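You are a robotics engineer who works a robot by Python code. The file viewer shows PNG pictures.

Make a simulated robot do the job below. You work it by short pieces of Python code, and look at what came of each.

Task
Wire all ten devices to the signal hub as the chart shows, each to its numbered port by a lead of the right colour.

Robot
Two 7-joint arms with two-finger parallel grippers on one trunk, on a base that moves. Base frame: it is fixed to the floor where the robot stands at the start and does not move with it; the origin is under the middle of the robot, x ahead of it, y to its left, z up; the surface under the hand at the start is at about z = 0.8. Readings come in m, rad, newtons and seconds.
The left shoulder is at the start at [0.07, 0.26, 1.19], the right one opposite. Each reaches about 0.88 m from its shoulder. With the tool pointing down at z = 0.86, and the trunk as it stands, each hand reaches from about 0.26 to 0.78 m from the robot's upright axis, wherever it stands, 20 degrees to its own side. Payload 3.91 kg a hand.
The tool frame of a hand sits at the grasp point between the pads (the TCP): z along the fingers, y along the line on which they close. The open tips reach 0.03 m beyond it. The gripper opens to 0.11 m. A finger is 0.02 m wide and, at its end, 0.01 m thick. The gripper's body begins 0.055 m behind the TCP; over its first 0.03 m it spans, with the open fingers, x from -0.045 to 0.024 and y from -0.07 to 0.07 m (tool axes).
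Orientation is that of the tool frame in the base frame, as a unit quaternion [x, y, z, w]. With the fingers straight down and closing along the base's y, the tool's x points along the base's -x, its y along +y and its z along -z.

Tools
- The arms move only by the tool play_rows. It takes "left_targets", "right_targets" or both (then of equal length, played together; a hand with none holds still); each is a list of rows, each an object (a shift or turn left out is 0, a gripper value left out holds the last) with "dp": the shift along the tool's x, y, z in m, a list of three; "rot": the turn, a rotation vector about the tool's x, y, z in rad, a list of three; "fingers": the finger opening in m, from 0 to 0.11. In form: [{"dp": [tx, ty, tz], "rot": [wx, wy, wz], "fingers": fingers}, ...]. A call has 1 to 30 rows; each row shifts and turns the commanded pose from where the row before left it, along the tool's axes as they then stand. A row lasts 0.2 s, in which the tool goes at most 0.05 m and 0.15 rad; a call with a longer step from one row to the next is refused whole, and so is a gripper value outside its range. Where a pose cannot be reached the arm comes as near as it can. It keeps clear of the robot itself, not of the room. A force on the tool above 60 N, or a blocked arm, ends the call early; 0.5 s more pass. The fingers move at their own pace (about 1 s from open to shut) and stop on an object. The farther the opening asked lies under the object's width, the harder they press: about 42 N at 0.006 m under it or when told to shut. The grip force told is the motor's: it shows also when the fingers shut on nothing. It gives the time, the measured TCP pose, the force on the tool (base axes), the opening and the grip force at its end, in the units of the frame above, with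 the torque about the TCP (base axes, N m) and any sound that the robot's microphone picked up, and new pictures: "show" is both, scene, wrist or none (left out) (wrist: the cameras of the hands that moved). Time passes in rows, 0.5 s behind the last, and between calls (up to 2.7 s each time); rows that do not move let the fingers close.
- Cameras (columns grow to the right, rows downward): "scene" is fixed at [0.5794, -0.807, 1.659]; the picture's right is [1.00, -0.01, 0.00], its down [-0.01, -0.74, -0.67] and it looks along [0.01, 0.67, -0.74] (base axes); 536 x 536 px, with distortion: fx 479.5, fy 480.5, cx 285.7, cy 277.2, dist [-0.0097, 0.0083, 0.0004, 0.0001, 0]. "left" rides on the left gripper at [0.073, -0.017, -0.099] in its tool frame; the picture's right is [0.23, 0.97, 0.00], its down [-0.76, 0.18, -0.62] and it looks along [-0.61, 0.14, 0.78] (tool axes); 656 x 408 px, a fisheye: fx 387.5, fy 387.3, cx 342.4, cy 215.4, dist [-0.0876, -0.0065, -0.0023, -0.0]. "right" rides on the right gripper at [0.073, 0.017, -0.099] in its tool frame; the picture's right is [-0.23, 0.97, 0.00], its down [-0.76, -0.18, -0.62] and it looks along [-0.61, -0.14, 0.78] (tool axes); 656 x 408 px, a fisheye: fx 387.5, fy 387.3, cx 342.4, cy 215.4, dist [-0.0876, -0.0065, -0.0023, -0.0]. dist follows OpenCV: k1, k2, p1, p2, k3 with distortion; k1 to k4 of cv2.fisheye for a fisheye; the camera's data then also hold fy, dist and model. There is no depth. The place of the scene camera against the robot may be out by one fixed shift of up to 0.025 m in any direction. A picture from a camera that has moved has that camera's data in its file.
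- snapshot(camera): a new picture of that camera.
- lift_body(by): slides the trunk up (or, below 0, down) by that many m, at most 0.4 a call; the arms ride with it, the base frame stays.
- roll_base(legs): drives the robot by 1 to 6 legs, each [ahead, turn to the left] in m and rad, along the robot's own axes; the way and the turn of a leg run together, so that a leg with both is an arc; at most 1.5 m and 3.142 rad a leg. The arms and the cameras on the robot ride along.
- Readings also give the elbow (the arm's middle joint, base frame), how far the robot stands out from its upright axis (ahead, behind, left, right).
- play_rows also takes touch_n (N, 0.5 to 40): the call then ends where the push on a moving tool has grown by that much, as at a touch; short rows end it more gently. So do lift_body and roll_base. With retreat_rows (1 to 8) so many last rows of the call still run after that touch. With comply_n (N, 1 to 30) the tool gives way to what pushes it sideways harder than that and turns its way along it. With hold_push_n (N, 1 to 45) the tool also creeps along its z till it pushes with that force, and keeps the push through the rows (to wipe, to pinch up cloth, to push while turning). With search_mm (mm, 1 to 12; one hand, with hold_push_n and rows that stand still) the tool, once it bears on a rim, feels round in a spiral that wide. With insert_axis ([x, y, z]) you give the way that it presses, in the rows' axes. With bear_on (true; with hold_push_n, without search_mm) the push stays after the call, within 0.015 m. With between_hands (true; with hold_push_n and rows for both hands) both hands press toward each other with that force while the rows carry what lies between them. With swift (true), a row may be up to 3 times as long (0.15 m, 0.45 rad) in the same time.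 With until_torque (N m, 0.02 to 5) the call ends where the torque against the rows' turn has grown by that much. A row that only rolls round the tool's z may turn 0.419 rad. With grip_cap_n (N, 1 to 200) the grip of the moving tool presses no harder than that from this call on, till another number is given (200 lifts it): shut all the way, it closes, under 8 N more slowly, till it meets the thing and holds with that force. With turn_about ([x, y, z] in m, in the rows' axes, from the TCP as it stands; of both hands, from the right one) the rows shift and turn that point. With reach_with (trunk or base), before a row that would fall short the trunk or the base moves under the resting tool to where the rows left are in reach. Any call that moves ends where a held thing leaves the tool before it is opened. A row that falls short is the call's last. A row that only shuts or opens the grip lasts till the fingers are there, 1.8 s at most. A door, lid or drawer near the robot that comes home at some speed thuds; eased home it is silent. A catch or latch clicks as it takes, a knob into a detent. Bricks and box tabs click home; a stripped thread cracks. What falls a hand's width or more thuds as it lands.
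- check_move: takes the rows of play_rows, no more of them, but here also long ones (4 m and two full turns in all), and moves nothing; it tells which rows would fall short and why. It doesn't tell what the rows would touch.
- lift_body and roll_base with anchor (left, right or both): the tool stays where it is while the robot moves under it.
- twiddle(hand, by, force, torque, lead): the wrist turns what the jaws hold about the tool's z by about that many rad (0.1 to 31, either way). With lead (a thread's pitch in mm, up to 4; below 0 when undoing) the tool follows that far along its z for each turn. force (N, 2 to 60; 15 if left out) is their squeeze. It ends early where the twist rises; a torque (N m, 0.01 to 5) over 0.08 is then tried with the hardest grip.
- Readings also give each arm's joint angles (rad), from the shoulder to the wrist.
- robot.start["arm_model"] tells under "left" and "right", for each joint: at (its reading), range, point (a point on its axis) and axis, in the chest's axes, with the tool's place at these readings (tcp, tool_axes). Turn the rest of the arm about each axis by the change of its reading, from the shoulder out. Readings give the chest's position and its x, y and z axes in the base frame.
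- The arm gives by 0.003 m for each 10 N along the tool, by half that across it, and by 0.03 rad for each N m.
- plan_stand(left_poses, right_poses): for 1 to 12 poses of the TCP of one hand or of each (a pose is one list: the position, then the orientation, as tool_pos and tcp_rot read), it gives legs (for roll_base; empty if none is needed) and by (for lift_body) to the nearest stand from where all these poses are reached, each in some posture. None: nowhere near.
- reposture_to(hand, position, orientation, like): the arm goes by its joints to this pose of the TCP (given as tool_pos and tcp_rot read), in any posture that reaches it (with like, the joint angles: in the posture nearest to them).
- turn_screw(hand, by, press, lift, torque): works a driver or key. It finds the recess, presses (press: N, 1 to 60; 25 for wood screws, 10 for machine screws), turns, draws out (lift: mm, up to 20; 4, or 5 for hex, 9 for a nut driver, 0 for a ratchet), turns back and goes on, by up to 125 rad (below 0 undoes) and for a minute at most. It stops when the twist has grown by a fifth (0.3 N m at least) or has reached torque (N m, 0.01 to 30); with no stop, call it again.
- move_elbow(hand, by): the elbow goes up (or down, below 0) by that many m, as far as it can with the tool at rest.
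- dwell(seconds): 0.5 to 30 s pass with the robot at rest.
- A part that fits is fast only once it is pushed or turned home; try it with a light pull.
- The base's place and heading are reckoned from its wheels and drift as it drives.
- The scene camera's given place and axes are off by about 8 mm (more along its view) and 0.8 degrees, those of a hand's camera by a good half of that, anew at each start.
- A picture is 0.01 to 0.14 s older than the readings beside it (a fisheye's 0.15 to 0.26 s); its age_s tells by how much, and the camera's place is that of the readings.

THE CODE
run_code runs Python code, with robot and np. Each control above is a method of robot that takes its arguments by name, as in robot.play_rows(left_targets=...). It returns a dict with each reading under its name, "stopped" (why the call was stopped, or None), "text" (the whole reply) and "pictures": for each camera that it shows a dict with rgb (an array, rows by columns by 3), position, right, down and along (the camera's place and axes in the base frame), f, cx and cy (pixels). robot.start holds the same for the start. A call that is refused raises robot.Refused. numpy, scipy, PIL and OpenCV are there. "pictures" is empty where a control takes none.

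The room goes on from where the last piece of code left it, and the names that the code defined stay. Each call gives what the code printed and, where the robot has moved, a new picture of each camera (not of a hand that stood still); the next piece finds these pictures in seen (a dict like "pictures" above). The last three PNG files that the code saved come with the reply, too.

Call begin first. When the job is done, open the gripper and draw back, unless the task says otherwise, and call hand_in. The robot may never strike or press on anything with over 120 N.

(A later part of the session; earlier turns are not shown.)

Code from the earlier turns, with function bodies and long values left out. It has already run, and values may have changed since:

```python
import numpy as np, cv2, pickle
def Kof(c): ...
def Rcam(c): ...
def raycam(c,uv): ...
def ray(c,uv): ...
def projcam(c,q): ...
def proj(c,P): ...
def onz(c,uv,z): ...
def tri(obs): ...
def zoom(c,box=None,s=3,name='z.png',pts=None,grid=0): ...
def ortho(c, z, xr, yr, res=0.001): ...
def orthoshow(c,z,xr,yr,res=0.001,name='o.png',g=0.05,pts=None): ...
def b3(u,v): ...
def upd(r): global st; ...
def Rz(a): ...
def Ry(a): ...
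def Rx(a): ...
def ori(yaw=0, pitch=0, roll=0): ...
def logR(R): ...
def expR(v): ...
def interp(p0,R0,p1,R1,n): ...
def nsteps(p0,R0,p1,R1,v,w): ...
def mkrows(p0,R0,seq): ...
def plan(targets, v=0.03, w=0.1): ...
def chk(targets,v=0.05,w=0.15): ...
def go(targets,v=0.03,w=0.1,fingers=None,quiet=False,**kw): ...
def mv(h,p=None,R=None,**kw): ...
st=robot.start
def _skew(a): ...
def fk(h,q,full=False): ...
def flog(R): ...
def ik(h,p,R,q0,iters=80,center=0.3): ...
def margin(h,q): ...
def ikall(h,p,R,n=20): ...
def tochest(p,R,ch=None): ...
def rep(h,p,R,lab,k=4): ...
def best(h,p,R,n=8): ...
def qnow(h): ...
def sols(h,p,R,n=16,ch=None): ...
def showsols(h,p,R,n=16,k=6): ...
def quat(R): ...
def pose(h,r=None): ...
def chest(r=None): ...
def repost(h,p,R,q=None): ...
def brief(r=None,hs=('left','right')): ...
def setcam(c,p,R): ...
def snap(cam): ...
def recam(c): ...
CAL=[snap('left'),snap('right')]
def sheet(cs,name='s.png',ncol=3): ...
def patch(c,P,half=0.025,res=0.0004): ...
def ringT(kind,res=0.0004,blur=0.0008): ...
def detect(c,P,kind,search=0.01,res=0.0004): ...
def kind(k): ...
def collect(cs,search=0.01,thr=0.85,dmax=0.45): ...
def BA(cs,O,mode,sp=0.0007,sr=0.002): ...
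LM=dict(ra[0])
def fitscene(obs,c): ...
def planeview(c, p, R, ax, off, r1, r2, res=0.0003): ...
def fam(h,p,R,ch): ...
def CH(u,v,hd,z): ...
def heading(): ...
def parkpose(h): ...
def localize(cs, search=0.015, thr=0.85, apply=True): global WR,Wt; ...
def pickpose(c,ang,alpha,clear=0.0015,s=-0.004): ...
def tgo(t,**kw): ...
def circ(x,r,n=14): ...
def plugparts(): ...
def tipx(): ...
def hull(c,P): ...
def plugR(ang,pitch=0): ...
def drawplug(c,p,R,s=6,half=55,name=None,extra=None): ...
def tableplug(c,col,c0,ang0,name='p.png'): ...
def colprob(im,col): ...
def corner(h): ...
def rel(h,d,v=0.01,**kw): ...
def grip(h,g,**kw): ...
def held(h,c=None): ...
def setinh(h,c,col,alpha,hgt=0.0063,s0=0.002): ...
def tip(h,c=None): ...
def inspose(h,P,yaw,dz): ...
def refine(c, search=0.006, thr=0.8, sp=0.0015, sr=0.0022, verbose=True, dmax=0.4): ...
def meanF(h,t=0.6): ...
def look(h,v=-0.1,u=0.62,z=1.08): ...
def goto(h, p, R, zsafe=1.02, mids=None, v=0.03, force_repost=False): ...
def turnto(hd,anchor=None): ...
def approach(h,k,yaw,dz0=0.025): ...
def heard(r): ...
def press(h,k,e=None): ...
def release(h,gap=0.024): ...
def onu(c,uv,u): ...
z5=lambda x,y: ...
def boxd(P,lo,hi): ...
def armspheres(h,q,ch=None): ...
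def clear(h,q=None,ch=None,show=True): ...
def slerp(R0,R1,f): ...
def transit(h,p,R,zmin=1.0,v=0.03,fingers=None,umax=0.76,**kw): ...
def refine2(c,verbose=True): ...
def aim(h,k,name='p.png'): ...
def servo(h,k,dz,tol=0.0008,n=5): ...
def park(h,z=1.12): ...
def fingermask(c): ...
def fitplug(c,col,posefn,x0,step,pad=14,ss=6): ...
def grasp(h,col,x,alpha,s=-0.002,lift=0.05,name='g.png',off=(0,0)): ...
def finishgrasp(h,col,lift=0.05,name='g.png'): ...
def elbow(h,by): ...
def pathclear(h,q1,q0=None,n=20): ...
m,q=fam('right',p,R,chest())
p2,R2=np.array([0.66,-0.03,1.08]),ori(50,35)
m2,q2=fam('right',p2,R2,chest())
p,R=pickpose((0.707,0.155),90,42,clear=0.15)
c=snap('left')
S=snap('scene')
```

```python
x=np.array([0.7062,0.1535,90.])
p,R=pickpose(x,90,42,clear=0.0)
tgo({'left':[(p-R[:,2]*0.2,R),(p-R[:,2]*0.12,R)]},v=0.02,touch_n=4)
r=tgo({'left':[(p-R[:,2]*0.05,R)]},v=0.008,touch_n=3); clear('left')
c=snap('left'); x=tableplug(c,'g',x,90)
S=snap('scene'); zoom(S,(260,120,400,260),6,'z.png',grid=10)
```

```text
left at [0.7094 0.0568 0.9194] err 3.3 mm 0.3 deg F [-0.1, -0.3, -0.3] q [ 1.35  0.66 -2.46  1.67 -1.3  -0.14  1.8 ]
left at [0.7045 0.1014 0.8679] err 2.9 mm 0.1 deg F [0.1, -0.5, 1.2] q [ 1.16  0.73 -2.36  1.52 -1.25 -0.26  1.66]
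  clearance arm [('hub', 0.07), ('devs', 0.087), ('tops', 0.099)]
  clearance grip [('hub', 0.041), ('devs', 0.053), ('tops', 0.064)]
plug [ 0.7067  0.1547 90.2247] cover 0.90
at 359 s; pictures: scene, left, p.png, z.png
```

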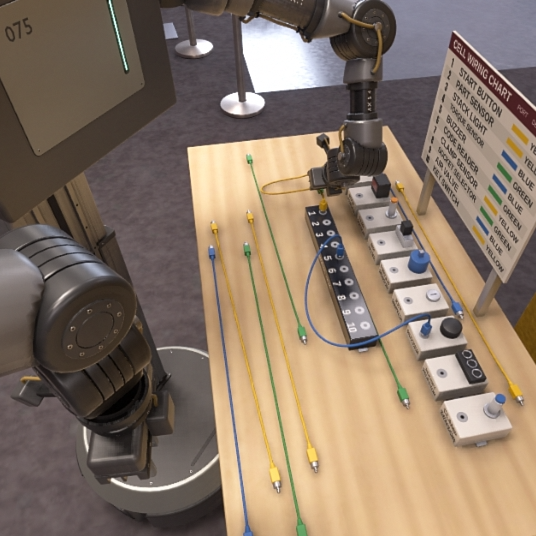

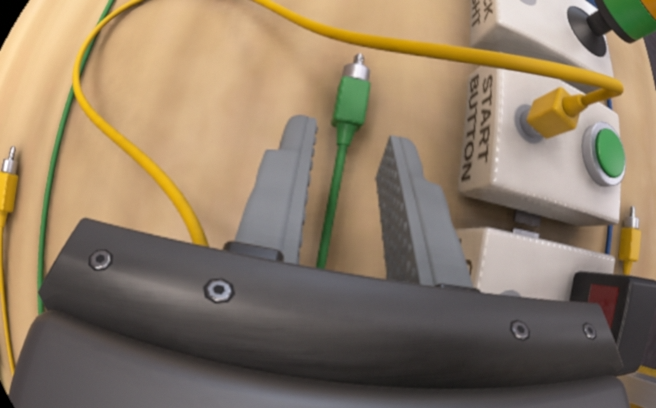

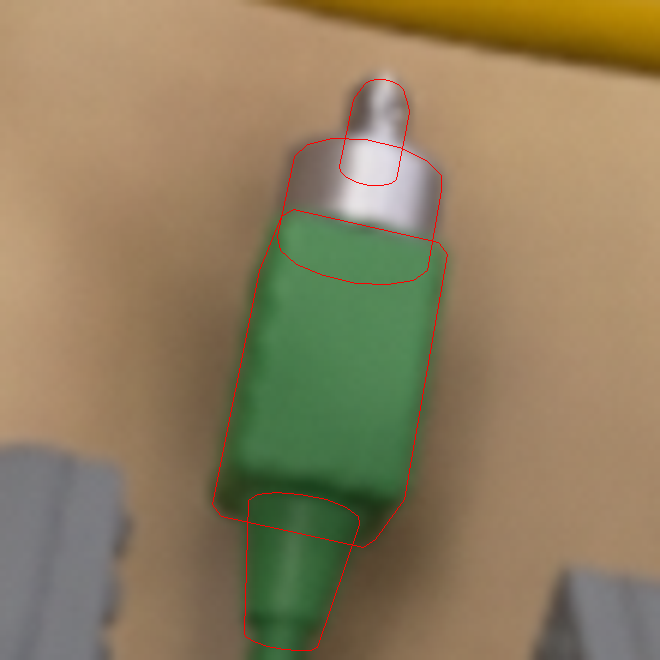

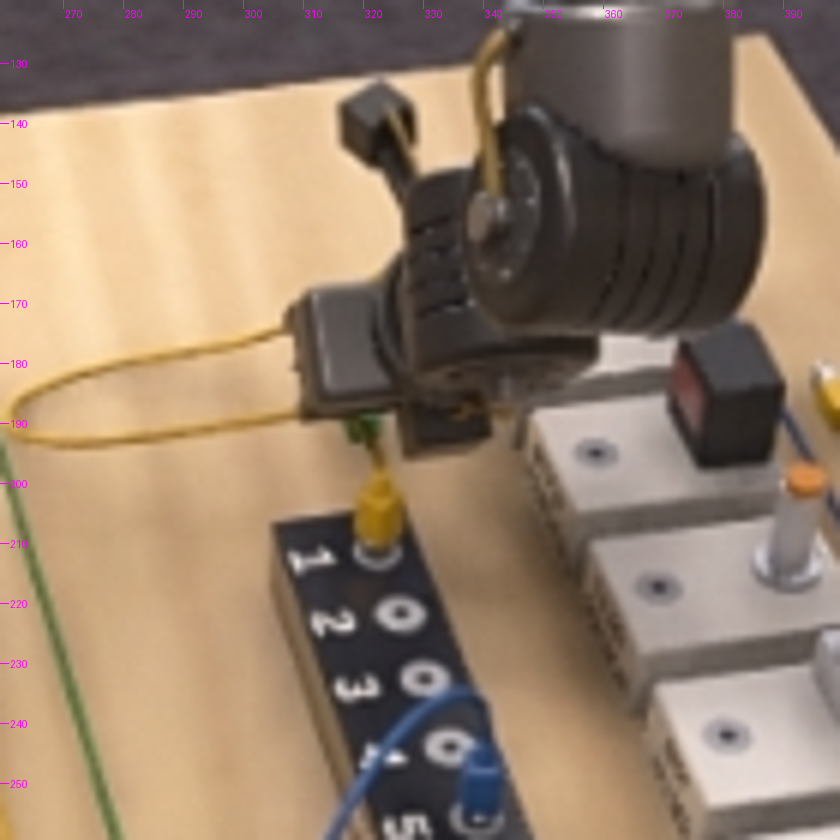

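```python
grasp('left','g',x,42,lift=0.03)
p,R=pose('left')
go({'left':[(p-R[:,2]*0.14+[0,0,0.02],R)]},v=0.012,touch_n=4)
S=snap('scene'); zoom(S,(240,120,480,420),4,'z.png')
```

```text
plug [ 0.7055  0.1557 90.1402] cover 0.89
plug [ 0.7058  0.1537 90.0941] cover 0.90
touch True corner height -0.3 mm F [-1.0, 0.4, 0.3]
left p [0.7062 0.1379 0.8311] F [ 0.4 -0.6  0.7] T [-0.09, 0.0, 0.02] gap 0.0137 41.8 q [ 1.01  0.79 -2.24  1.38 -1.2  -0.34  1.51]
in hand: s=2.7 mm cover 0.90
left p [0.704 0.136 0.859] F [ 0.9  0.2 -0.8] T [0.0, 0.02, 0.0] gap 0.0137 42.1 q [ 1.07  0.84 -2.22  1.49 -1.27 -0.36  1.56]
left at [0.7056 0.0459 0.9854] err 3.9 mm 0.0 deg F [-0.9, 0.5, 0.0] q [ 1.5   0.72 -2.41  1.86 -1.43 -0.11  1.87]
at 374 s; pictures: scene, left, g.png, z.png
```

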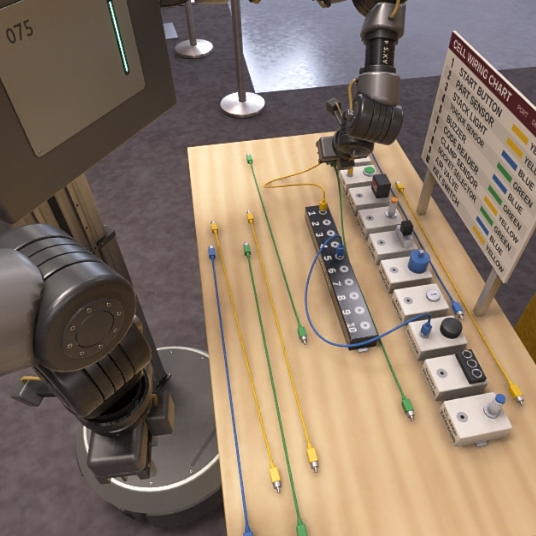

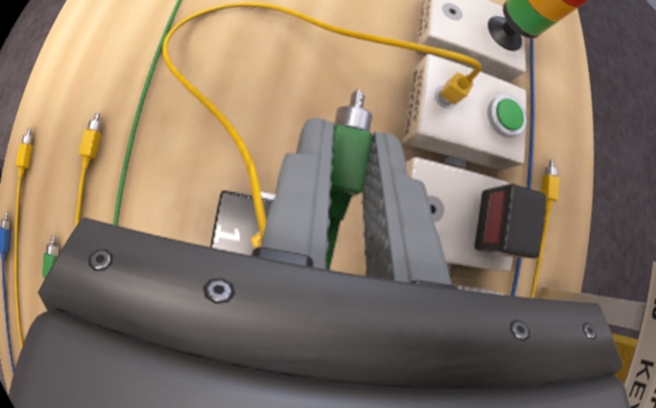

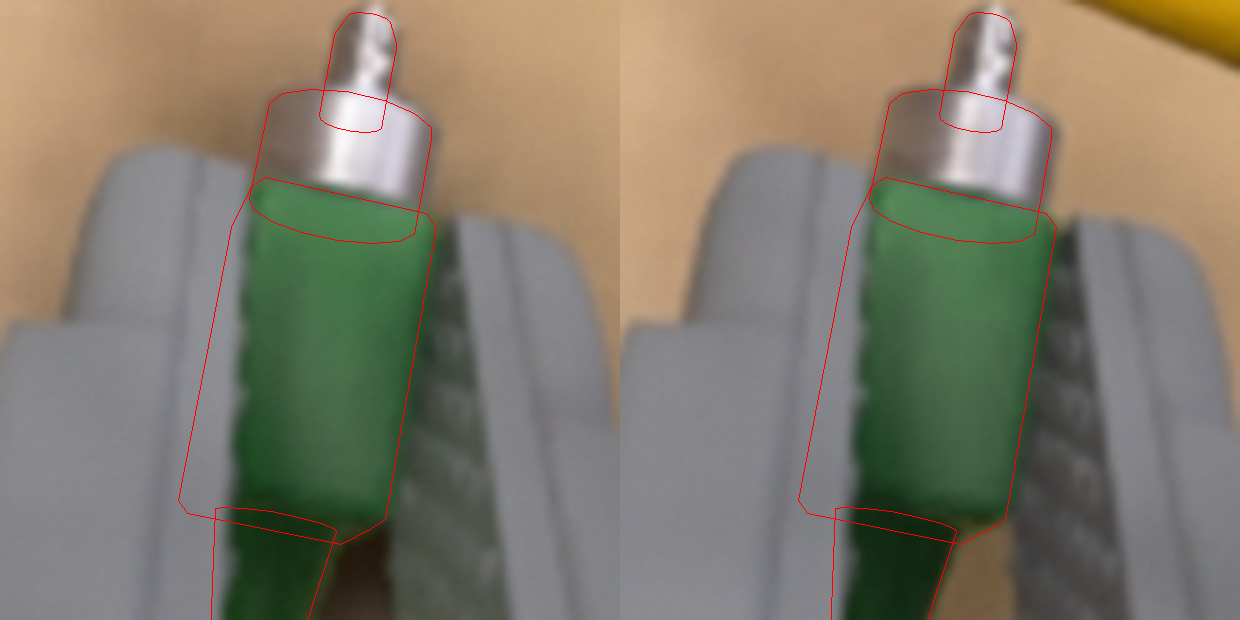

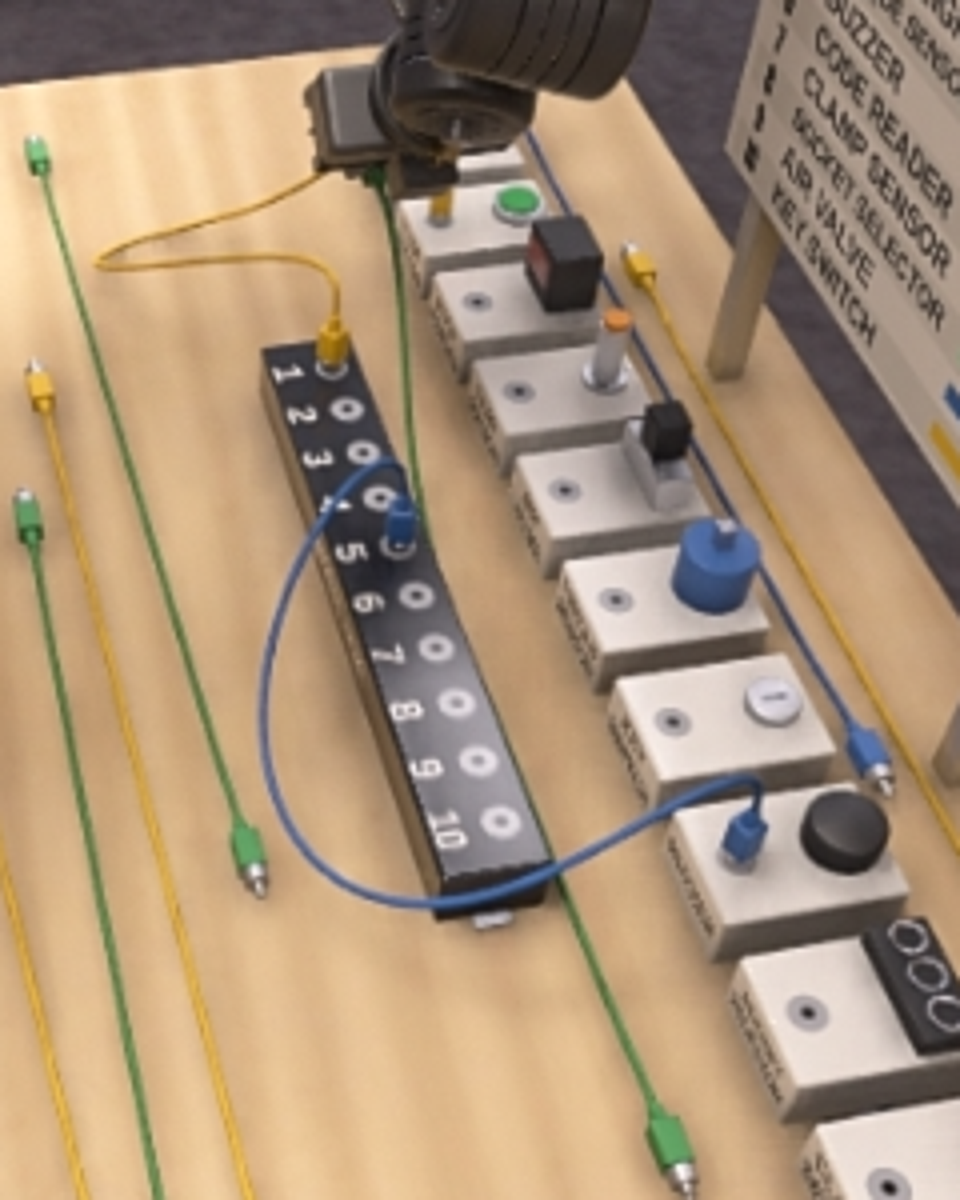

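```python
print(onz(CAL[19],[(127,208),(97,211),(88,178)],0.80))
tgo({'left':[((0.725,-0.06,0.99),ori(-85,-25)),((0.72,-0.13,1.01),ori(-65,5))]},v=0.02,touch_n=5); clear('left')
turnto(-24,'left')
S=snap('scene'); zoom(S,(240,160,536,536),4,'z.png')
p,R=inspose('left',LM[8],-25,0.09); print(fam('left',p,R,chest()),chk({'left':[(p,R)]}))
```

```text
[[ 0.9988 -0.7566  0.8   ]
 [ 0.9971 -0.8081  0.8   ]
 [ 0.9111 -0.7706  0.8   ]]
left at [ 0.7225 -0.1305  1.0082] err 3.1 mm 0.4 deg F [0.3, 0.2, -0.6] q [ 1.55  0.95 -2.1   2.   -1.   -0.28  2.12]
  clearance arm [('chart', 0.125), ('tops', 0.218), ('hub', 0.24)]
  clearance grip [('chart', 0.143), ('tops', 0.184), ('postL', 0.211)]
heading -24.1 chest [ 0.1605 -0.1365  1.4098] None
(0.5685373459003842, array([ 0.9693,  0.4497, -1.8539,  1.9156,  0.0205, -1.4386,  1.7944])) every row is in reach
at 385 s; pictures: scene, right, left, z.png
```

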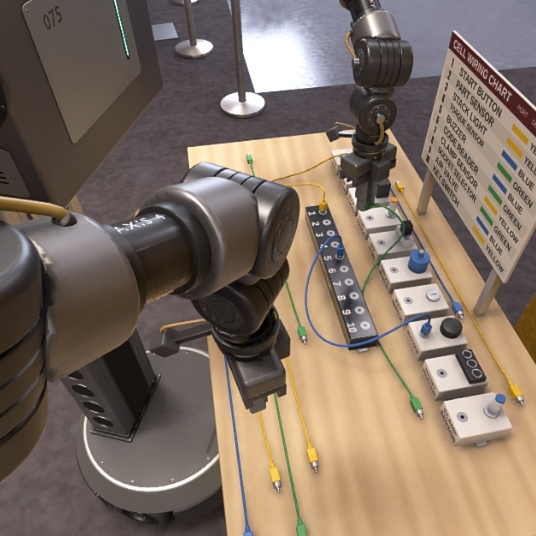

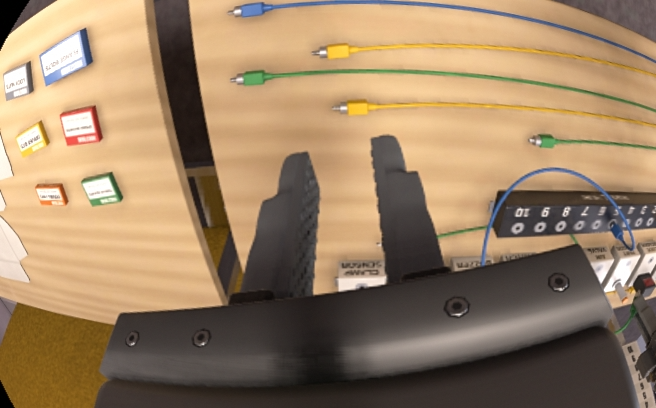

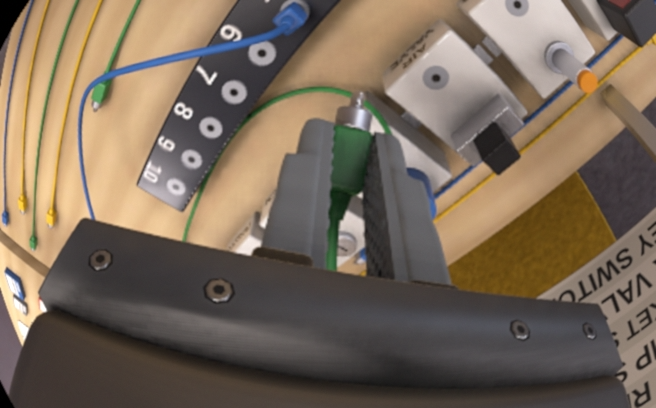

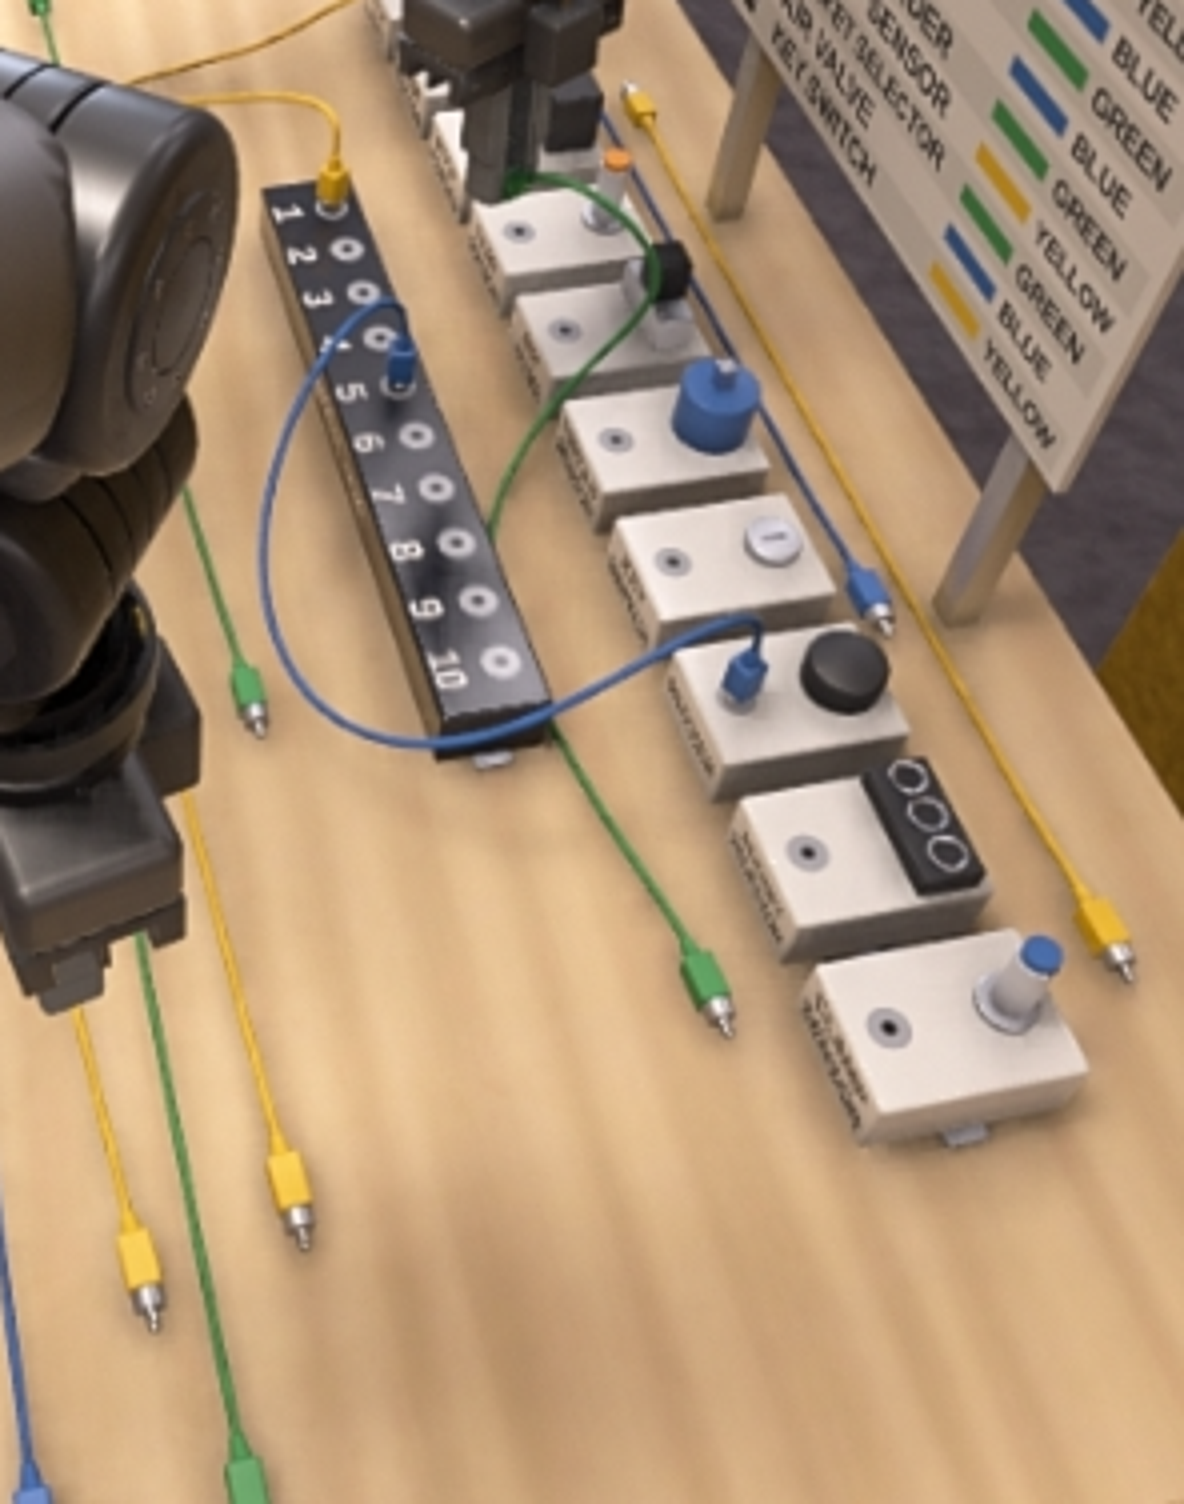

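```python
p,R=inspose('left',LM[8],-20,0.10)
tgo({'left':[(p,R)]},v=0.02,touch_n=5); clear('left')
c=snap('left'); localize([c])
p,R=inspose('left',LM[8],-20,0.04)
tgo({'left':[(p,R)]},v=0.012,touch_n=4)
S=snap('scene'); zoom(S,(240,160,536,536),4,'z.png')
```

```text
left at [ 0.6663 -0.2359  0.9861] err 16.7 mm 7.2 deg F [-0.1, 0.3, 0.3] q [ 1.02  0.32 -1.59  1.87 -1.48 -1.32  3.03]
  clearance arm [('chart', 0.19), ('hub', 0.191), ('table', 0.227)]
  clearance grip [('hub', 0.172), ('table', 0.182), ('devs', 0.214)]
localize n=3 shift 2.7 -1.6 mm yaw 0.06 rms 0.4
left at [ 0.6537 -0.2501  0.9255] err 3.5 mm 0.2 deg F [-1.1, -0.5, 0.2] q [ 1.06  0.25 -1.95  1.73 -0.85 -1.4   2.83]
at 394 s; pictures: scene, left, z.png
```

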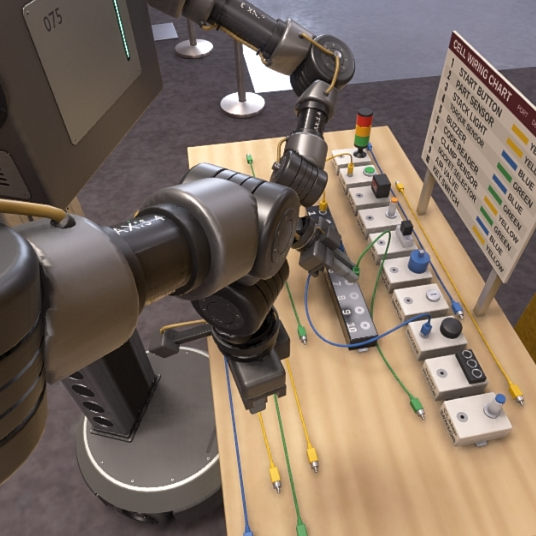

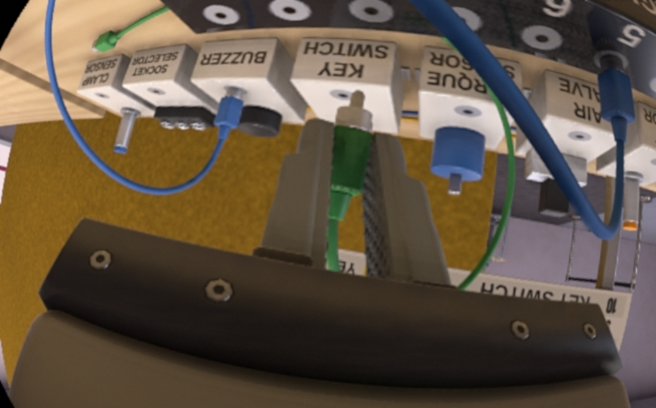

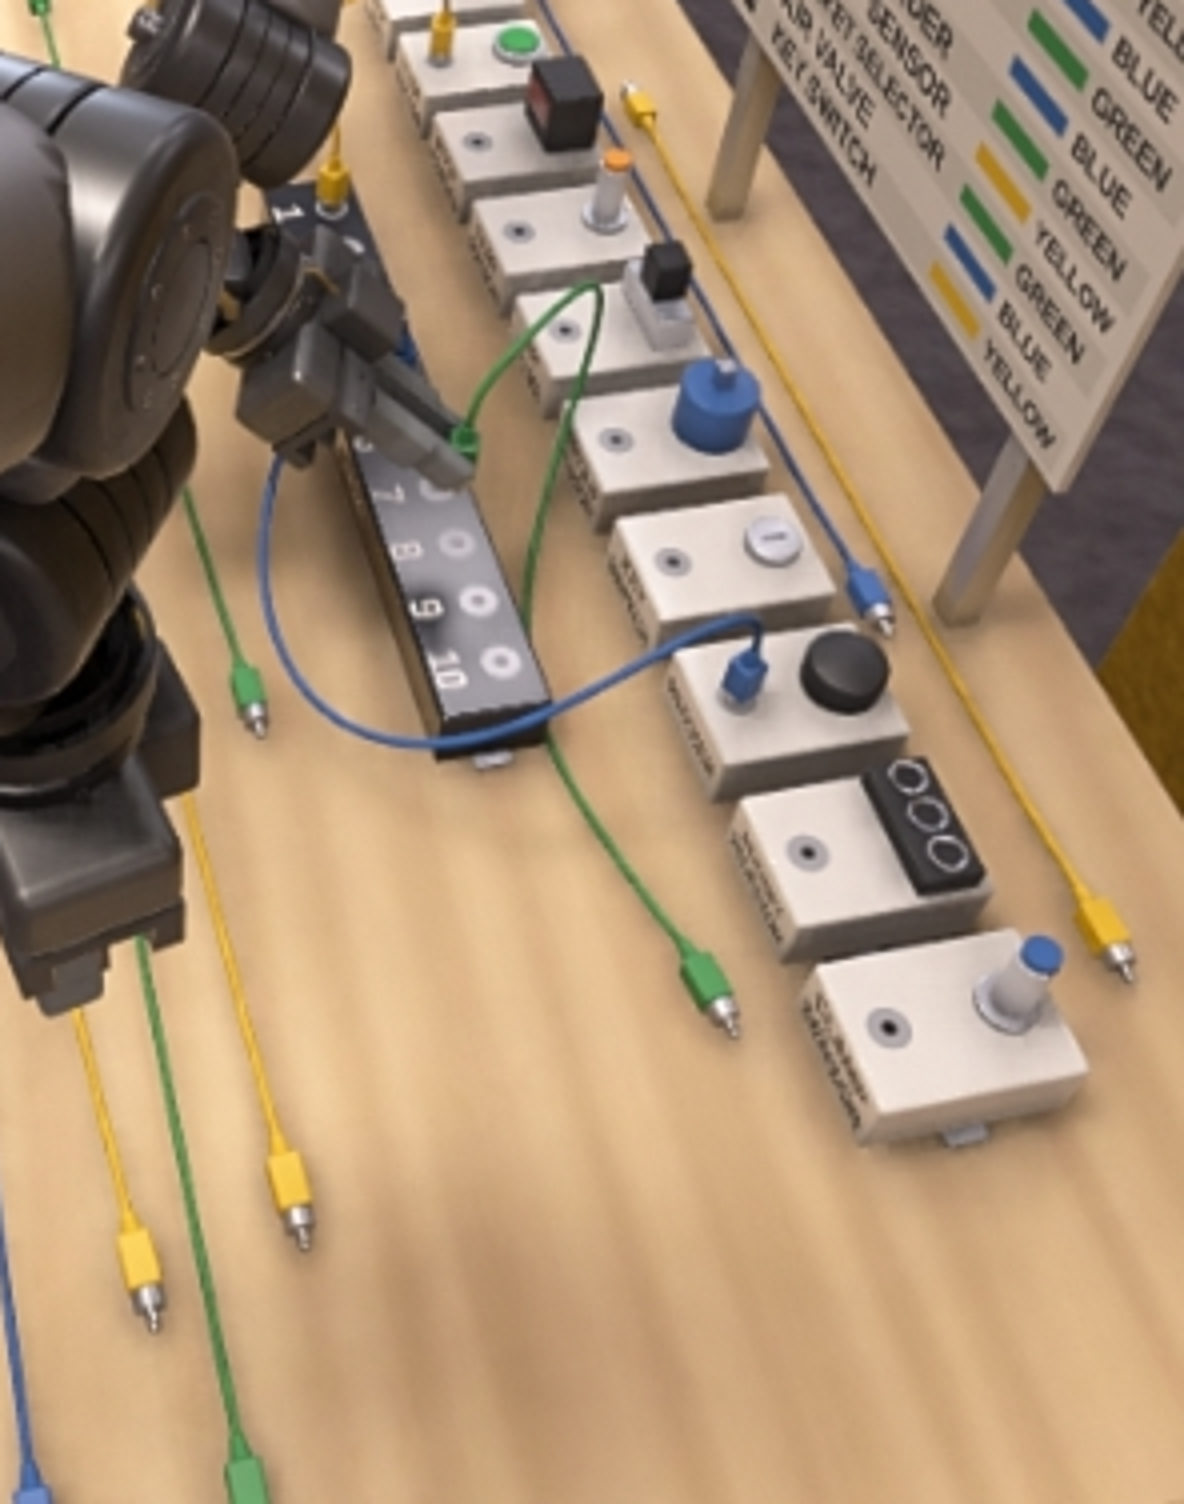

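```python
_go=go
def go(targets,**kw):
    r=_go(targets,**kw)
    if 'out of reach' in r['text']: print('FELL SHORT:',[l for l in r['text'].split('\n') if 'out of reach' in l])
    hd=heard(r)
    if hd: print('!!',hd)
    return r
e,c=approach('left',8,-20)
```

```text
socket-tip [  0.4  -1.2 -26.6] rings ['air', 6, 7, 9, 'socket', 10] corr [-2.3  1.   0.8] px 0.09 tilt 0.2
  socket-tip [ -1.    0.  -10.7] rings ['air', 6, 7, 9, 'socket', 10] corr [-0.8  1.9  0.3] px 0.10 tilt 0.1
  socket-tip [-0.2  0.2 -6.6] rings ['air', 6, 7, 9, 'socket', 10] corr [-1.4  0.3  0.2] px 0.10 tilt 0.1
at 398 s; pictures: scene, left, p.png
```

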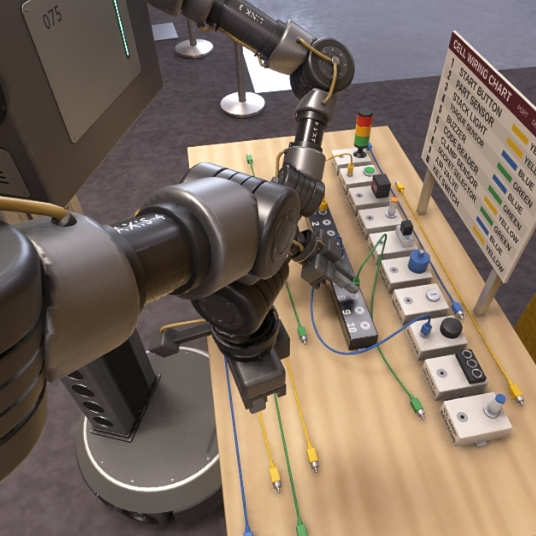

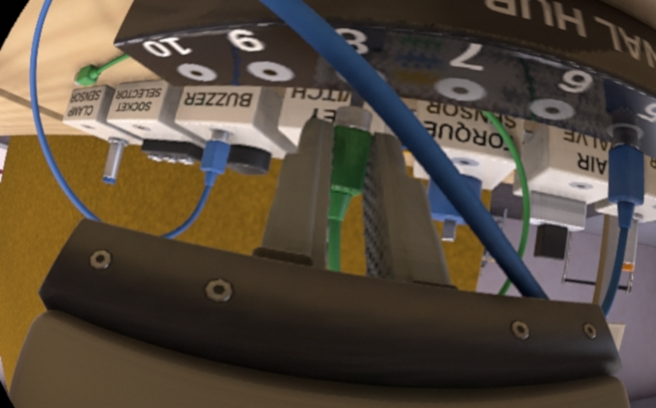

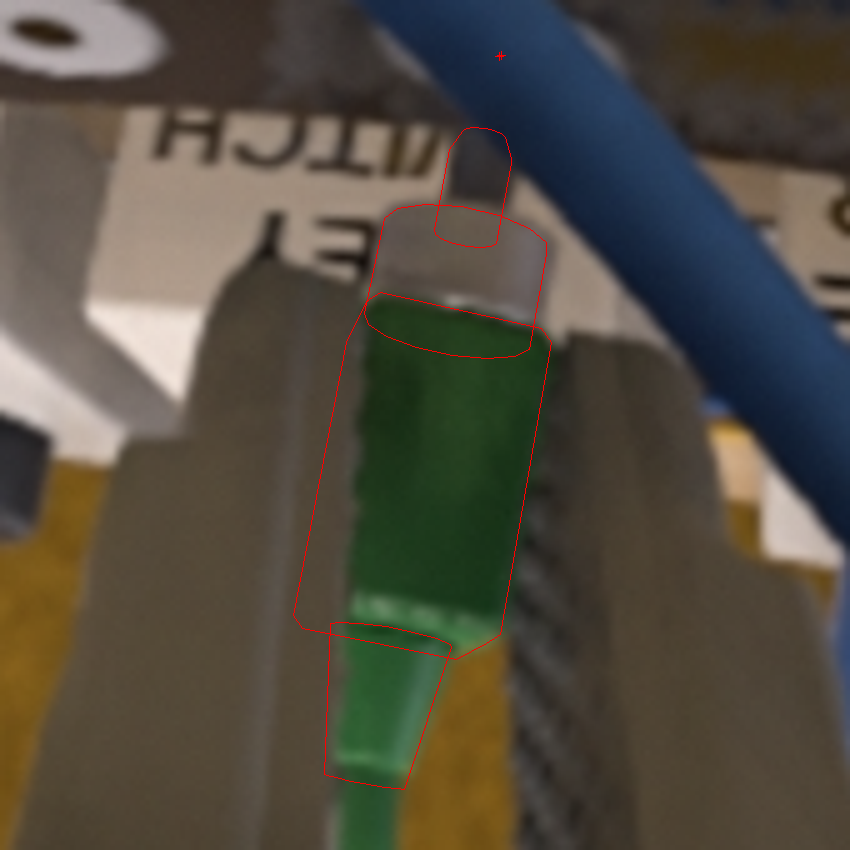

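```python
def release(h,gap=0.023,back=0.10,up=0.05):
    grip(h,gap); p,R=pose(h)
    r=go({h:[(p-R[:,2]*0.045,R)]},v=0.008,touch_n=3.5,quiet=True)
    c1=snap(h)
    if not r['stopped']:
        # go on up, tilting the tool toward upright so that the wrist stays away from the body
        p1=p-R[:,2]*0.075+[0,0,up]; R1=R@Ry(-0)@expR(np.array([0,0,0.]))
        yaw=np.degrees(np.arctan2(R[1,2],R[0,2])); R1=ori(yaw,30)
        t={h:[(p-R[:,2]*0.075+[0,0,0.01],R),(p1+[0,0,0.02],R1)]}
        r=go(t,v=0.015,w=0.06,touch_n=3.5,quiet=True)
    c2=snap(h); sheet([c1['rgb'][::-1,::-1],c2['rgb'][::-1,::-1]],'s.png',2); brief(hs=(h,)); clear(h)
press('left',8,e); release('left')
```

```text
socket-tip [-0.6  0.5  3.4] rings ['air', 6, 'torque', 7, 9, 'socket', 10] corr [-2.2  1.2  0.8] px 0.13 tilt 0.5
touch F [ 1.4 -2.1 -2.7] []
  socket-tip [-0.6  0.4  9.4] rings ['air', 6, 'torque', 7, 9, 'socket', 10] corr [-2.2  1.3 -0.2] px 0.21 tilt 0.8
push F [-1.6 -2.4 15.3] ['heard: snap'] None
pull F [-0.9 -2.5 -3. ] rise 0.3 mm []
  socket-tip [-0.6  0.4  9.4] rings ['air', 6, 'torque', 7, 9, 'socket', 10] corr [-2.2  1.1 -0.2] px 0.16 tilt 0.1
left p [ 0.6596 -0.2517  0.8737] F [ 1.2 -0.1  0.8] T [-0.01, 0.02, 0.0] gap 0.0225 0.1 q [ 1.05  0.21 -2.17  1.58 -0.35 -1.32  2.55]
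left p [ 0.6069 -0.2334  0.9919] F [-0.4  0.1  0. ] T [0.01, 0.02, 0.0] gap 0.0225 0.0 q [ 0.24  0.22 -0.75  2.04 -0.39 -1.74  1.22]
  clearance arm [('table', 0.167), ('hub', 0.193), ('devs', 0.286)]
  clearance grip [('hub', 0.195), ('table', 0.22), ('devs', 0.256)]
at 418 s; pictures: scene, left, p.png, s.png
```

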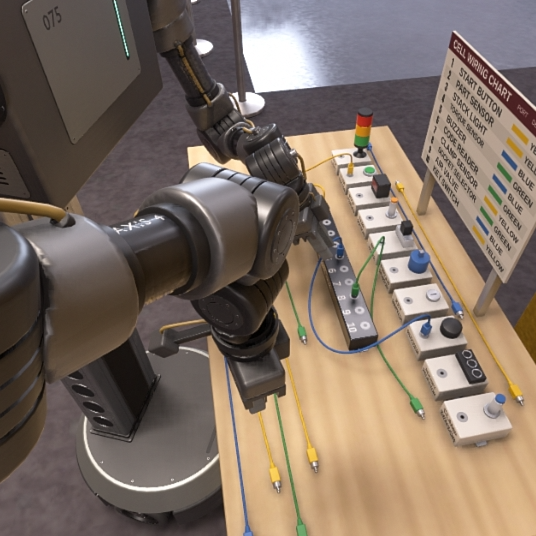

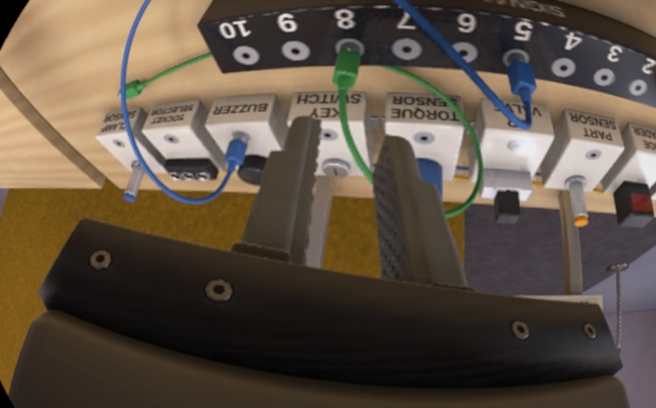

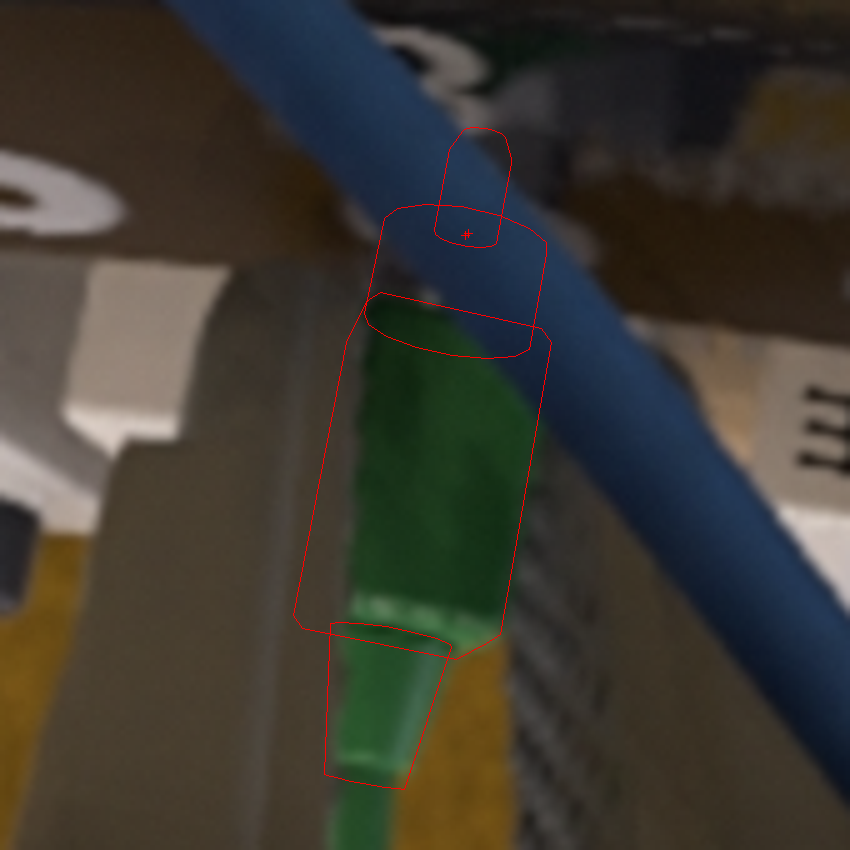

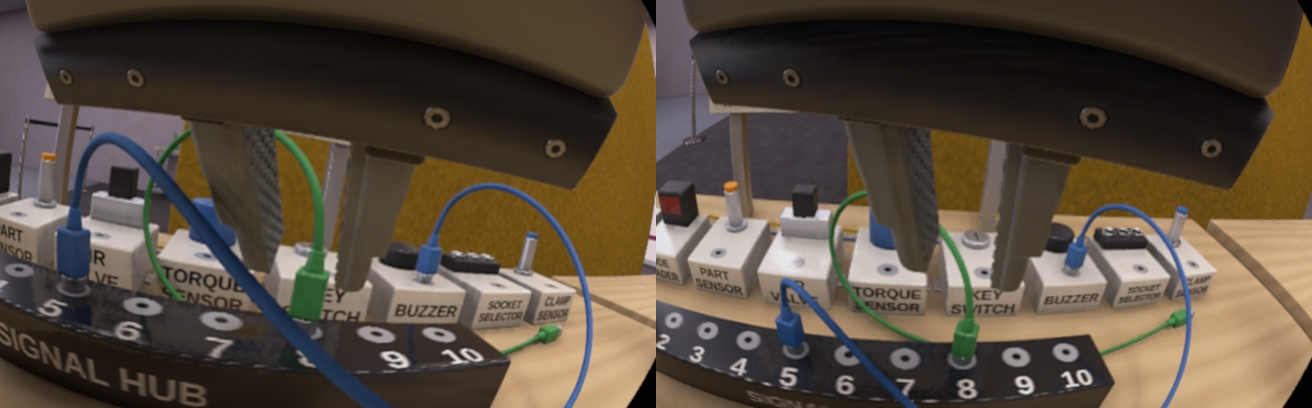

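```python
def park(h,z=1.12):
    p,R=parkpose(h); p[2]=z
    m,q=fam(h,p,R,chest())
    if np.abs(qnow(h)-q).max()<0.35 and np.linalg.norm(pose(h)[0]-p)<0.03: return
    cl,zmin=pathclear(h,q); print('park path clearance',cl,'zmin %.2f'%zmin)
    if pose(h)[0][2]>0.98 and cl[0]>0.07 and cl[1]>0.13 and zmin>0.975: repost(h,p,R,q)
    else: transit(h,p,R,zmin=1.04,quiet=True)
def reloc(h):
    c=snap(h)
    if localize([c],0.018): localize([c],0.005)
    return c
park('left')
turnto(35); c=reloc('right')
S=snap('scene'); orthoshow(S,0.807,(0.3,1.05),(-0.8,0.5),0.0008,'o.png')
```

```text
park path clearance [0.152  0.1947] zmin 0.99
left p [ 0.6701 -0.0344  1.1199] F [-0.  -0.7  0.3] T [-0.01, -0.03, -0.01] gap 0.0225 0.0 q [ 1.87  0.78 -2.11  2.21 -1.18 -0.02  2.33]
heading 35.3 chest [ 0.1636 -0.1387  1.4072] None
localize n=6 shift -5.0 5.0 mm yaw 0.40 rms 0.3
localize n=6 shift -0.0 0.0 mm yaw 0.03 rms 0.3
at 425 s; pictures: scene, right, left, o.png
```

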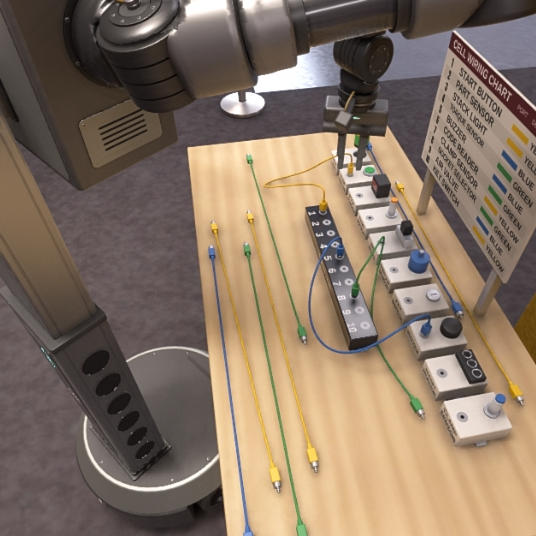

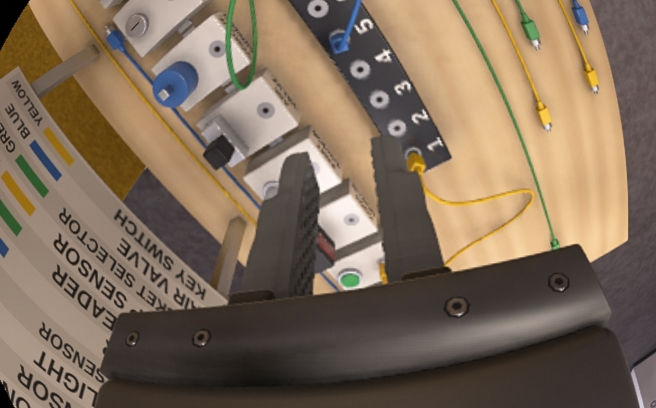

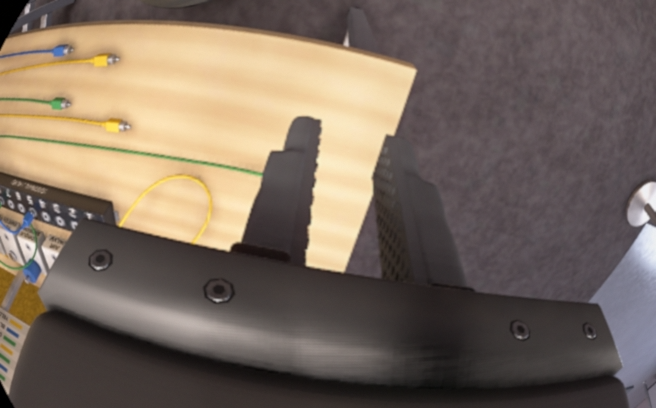

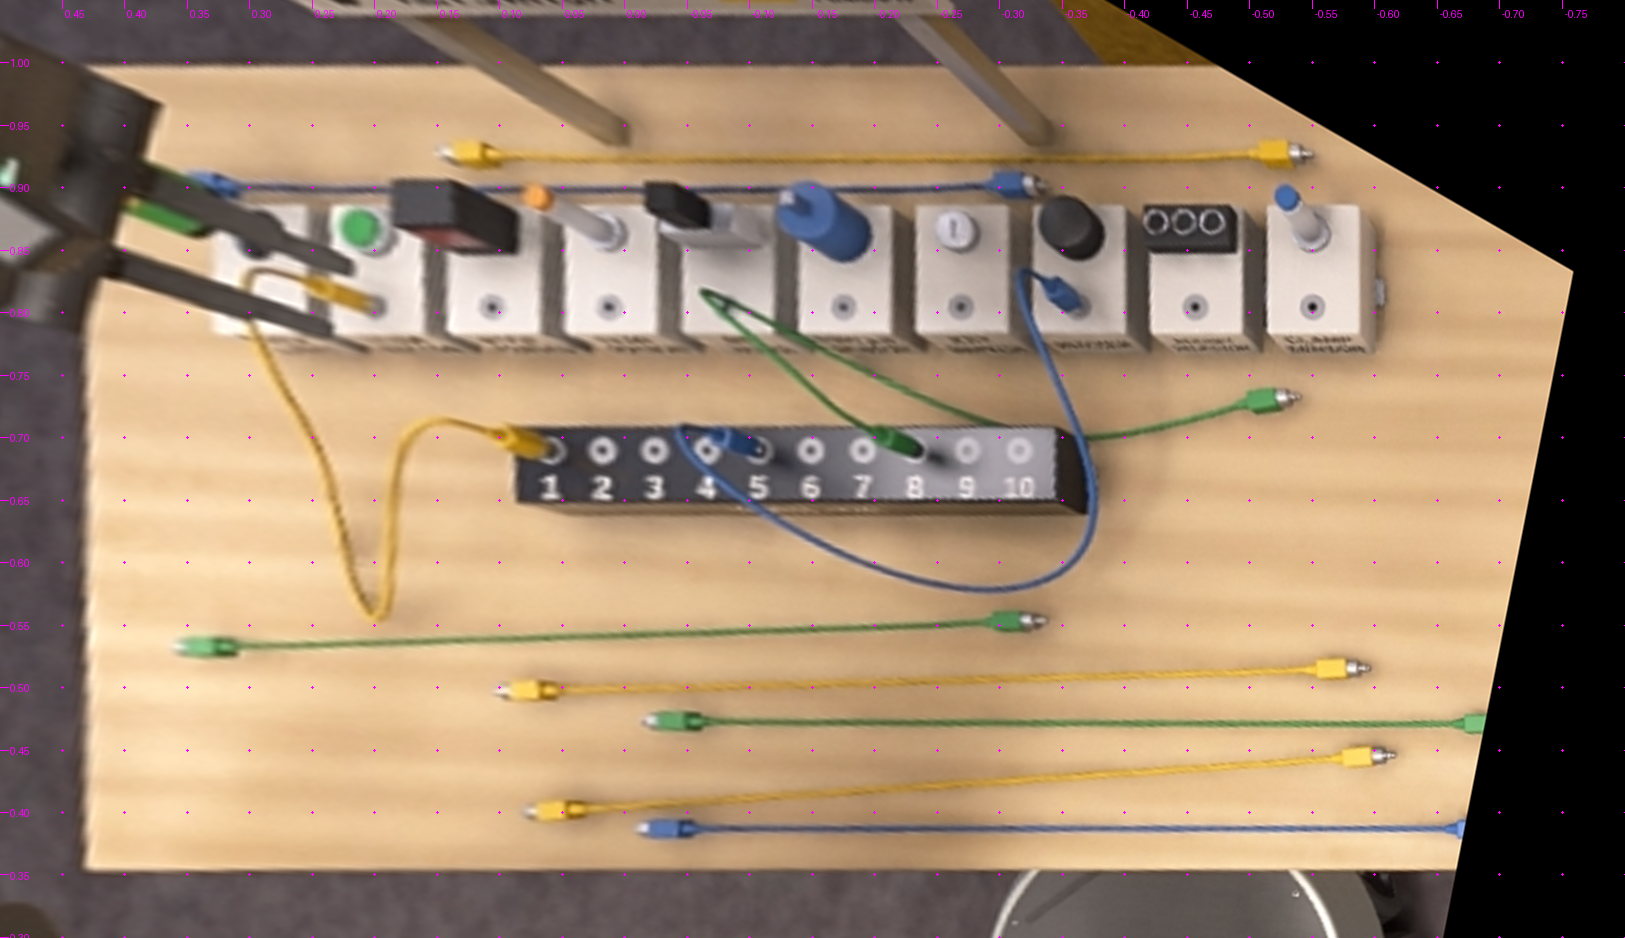

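```python
def hover(h,col,c0,ang,alpha,gap=0.028,cl=0.06,zmin=1.0):
    p,R=pickpose(c0,ang,alpha,clear=cl)
    m,q=fam(h,*pickpose(c0,ang,alpha),chest()); print('margin %.2f'%m,q)
    if q is not None: clear(h,q)
    transit(h,np.r_[p[:2],zmin],R,zmin=zmin,fingers=gap,quiet=True)
    r=tgo({h:[(p,R)]},v=0.015,touch_n=4); clear(h)
    c=snap(h); return tableplug(c,col,c0,ang)
x=hover('right','g',(0.73,-0.513),-84,44)
```

```text
margin 0.32 [ 0.9587  0.8549 -2.1945  1.2679 -1.1438 -0.4684  1.222 ]
  clearance arm [('devs', 0.044), ('hub', 0.05), ('table', 0.07)]
  clearance grip [('devs', 0.013), ('table', 0.04), ('hub', 0.041)]
right at [ 0.7279 -0.4965  0.8883] err 1.2 mm 0.1 deg F [-0.3, 0.5, 0.9] q [ 1.13  0.95 -2.28  1.5  -1.24 -0.49  1.32]
  clearance arm [('tops', 0.097), ('devs', 0.097), ('hub', 0.101)]
  clearance grip [('tops', 0.054), ('devs', 0.067), ('hub', 0.083)]
plug [  0.7268  -0.5109 -81.4733] cover 0.81
at 433 s; pictures: scene, right, p.png
```

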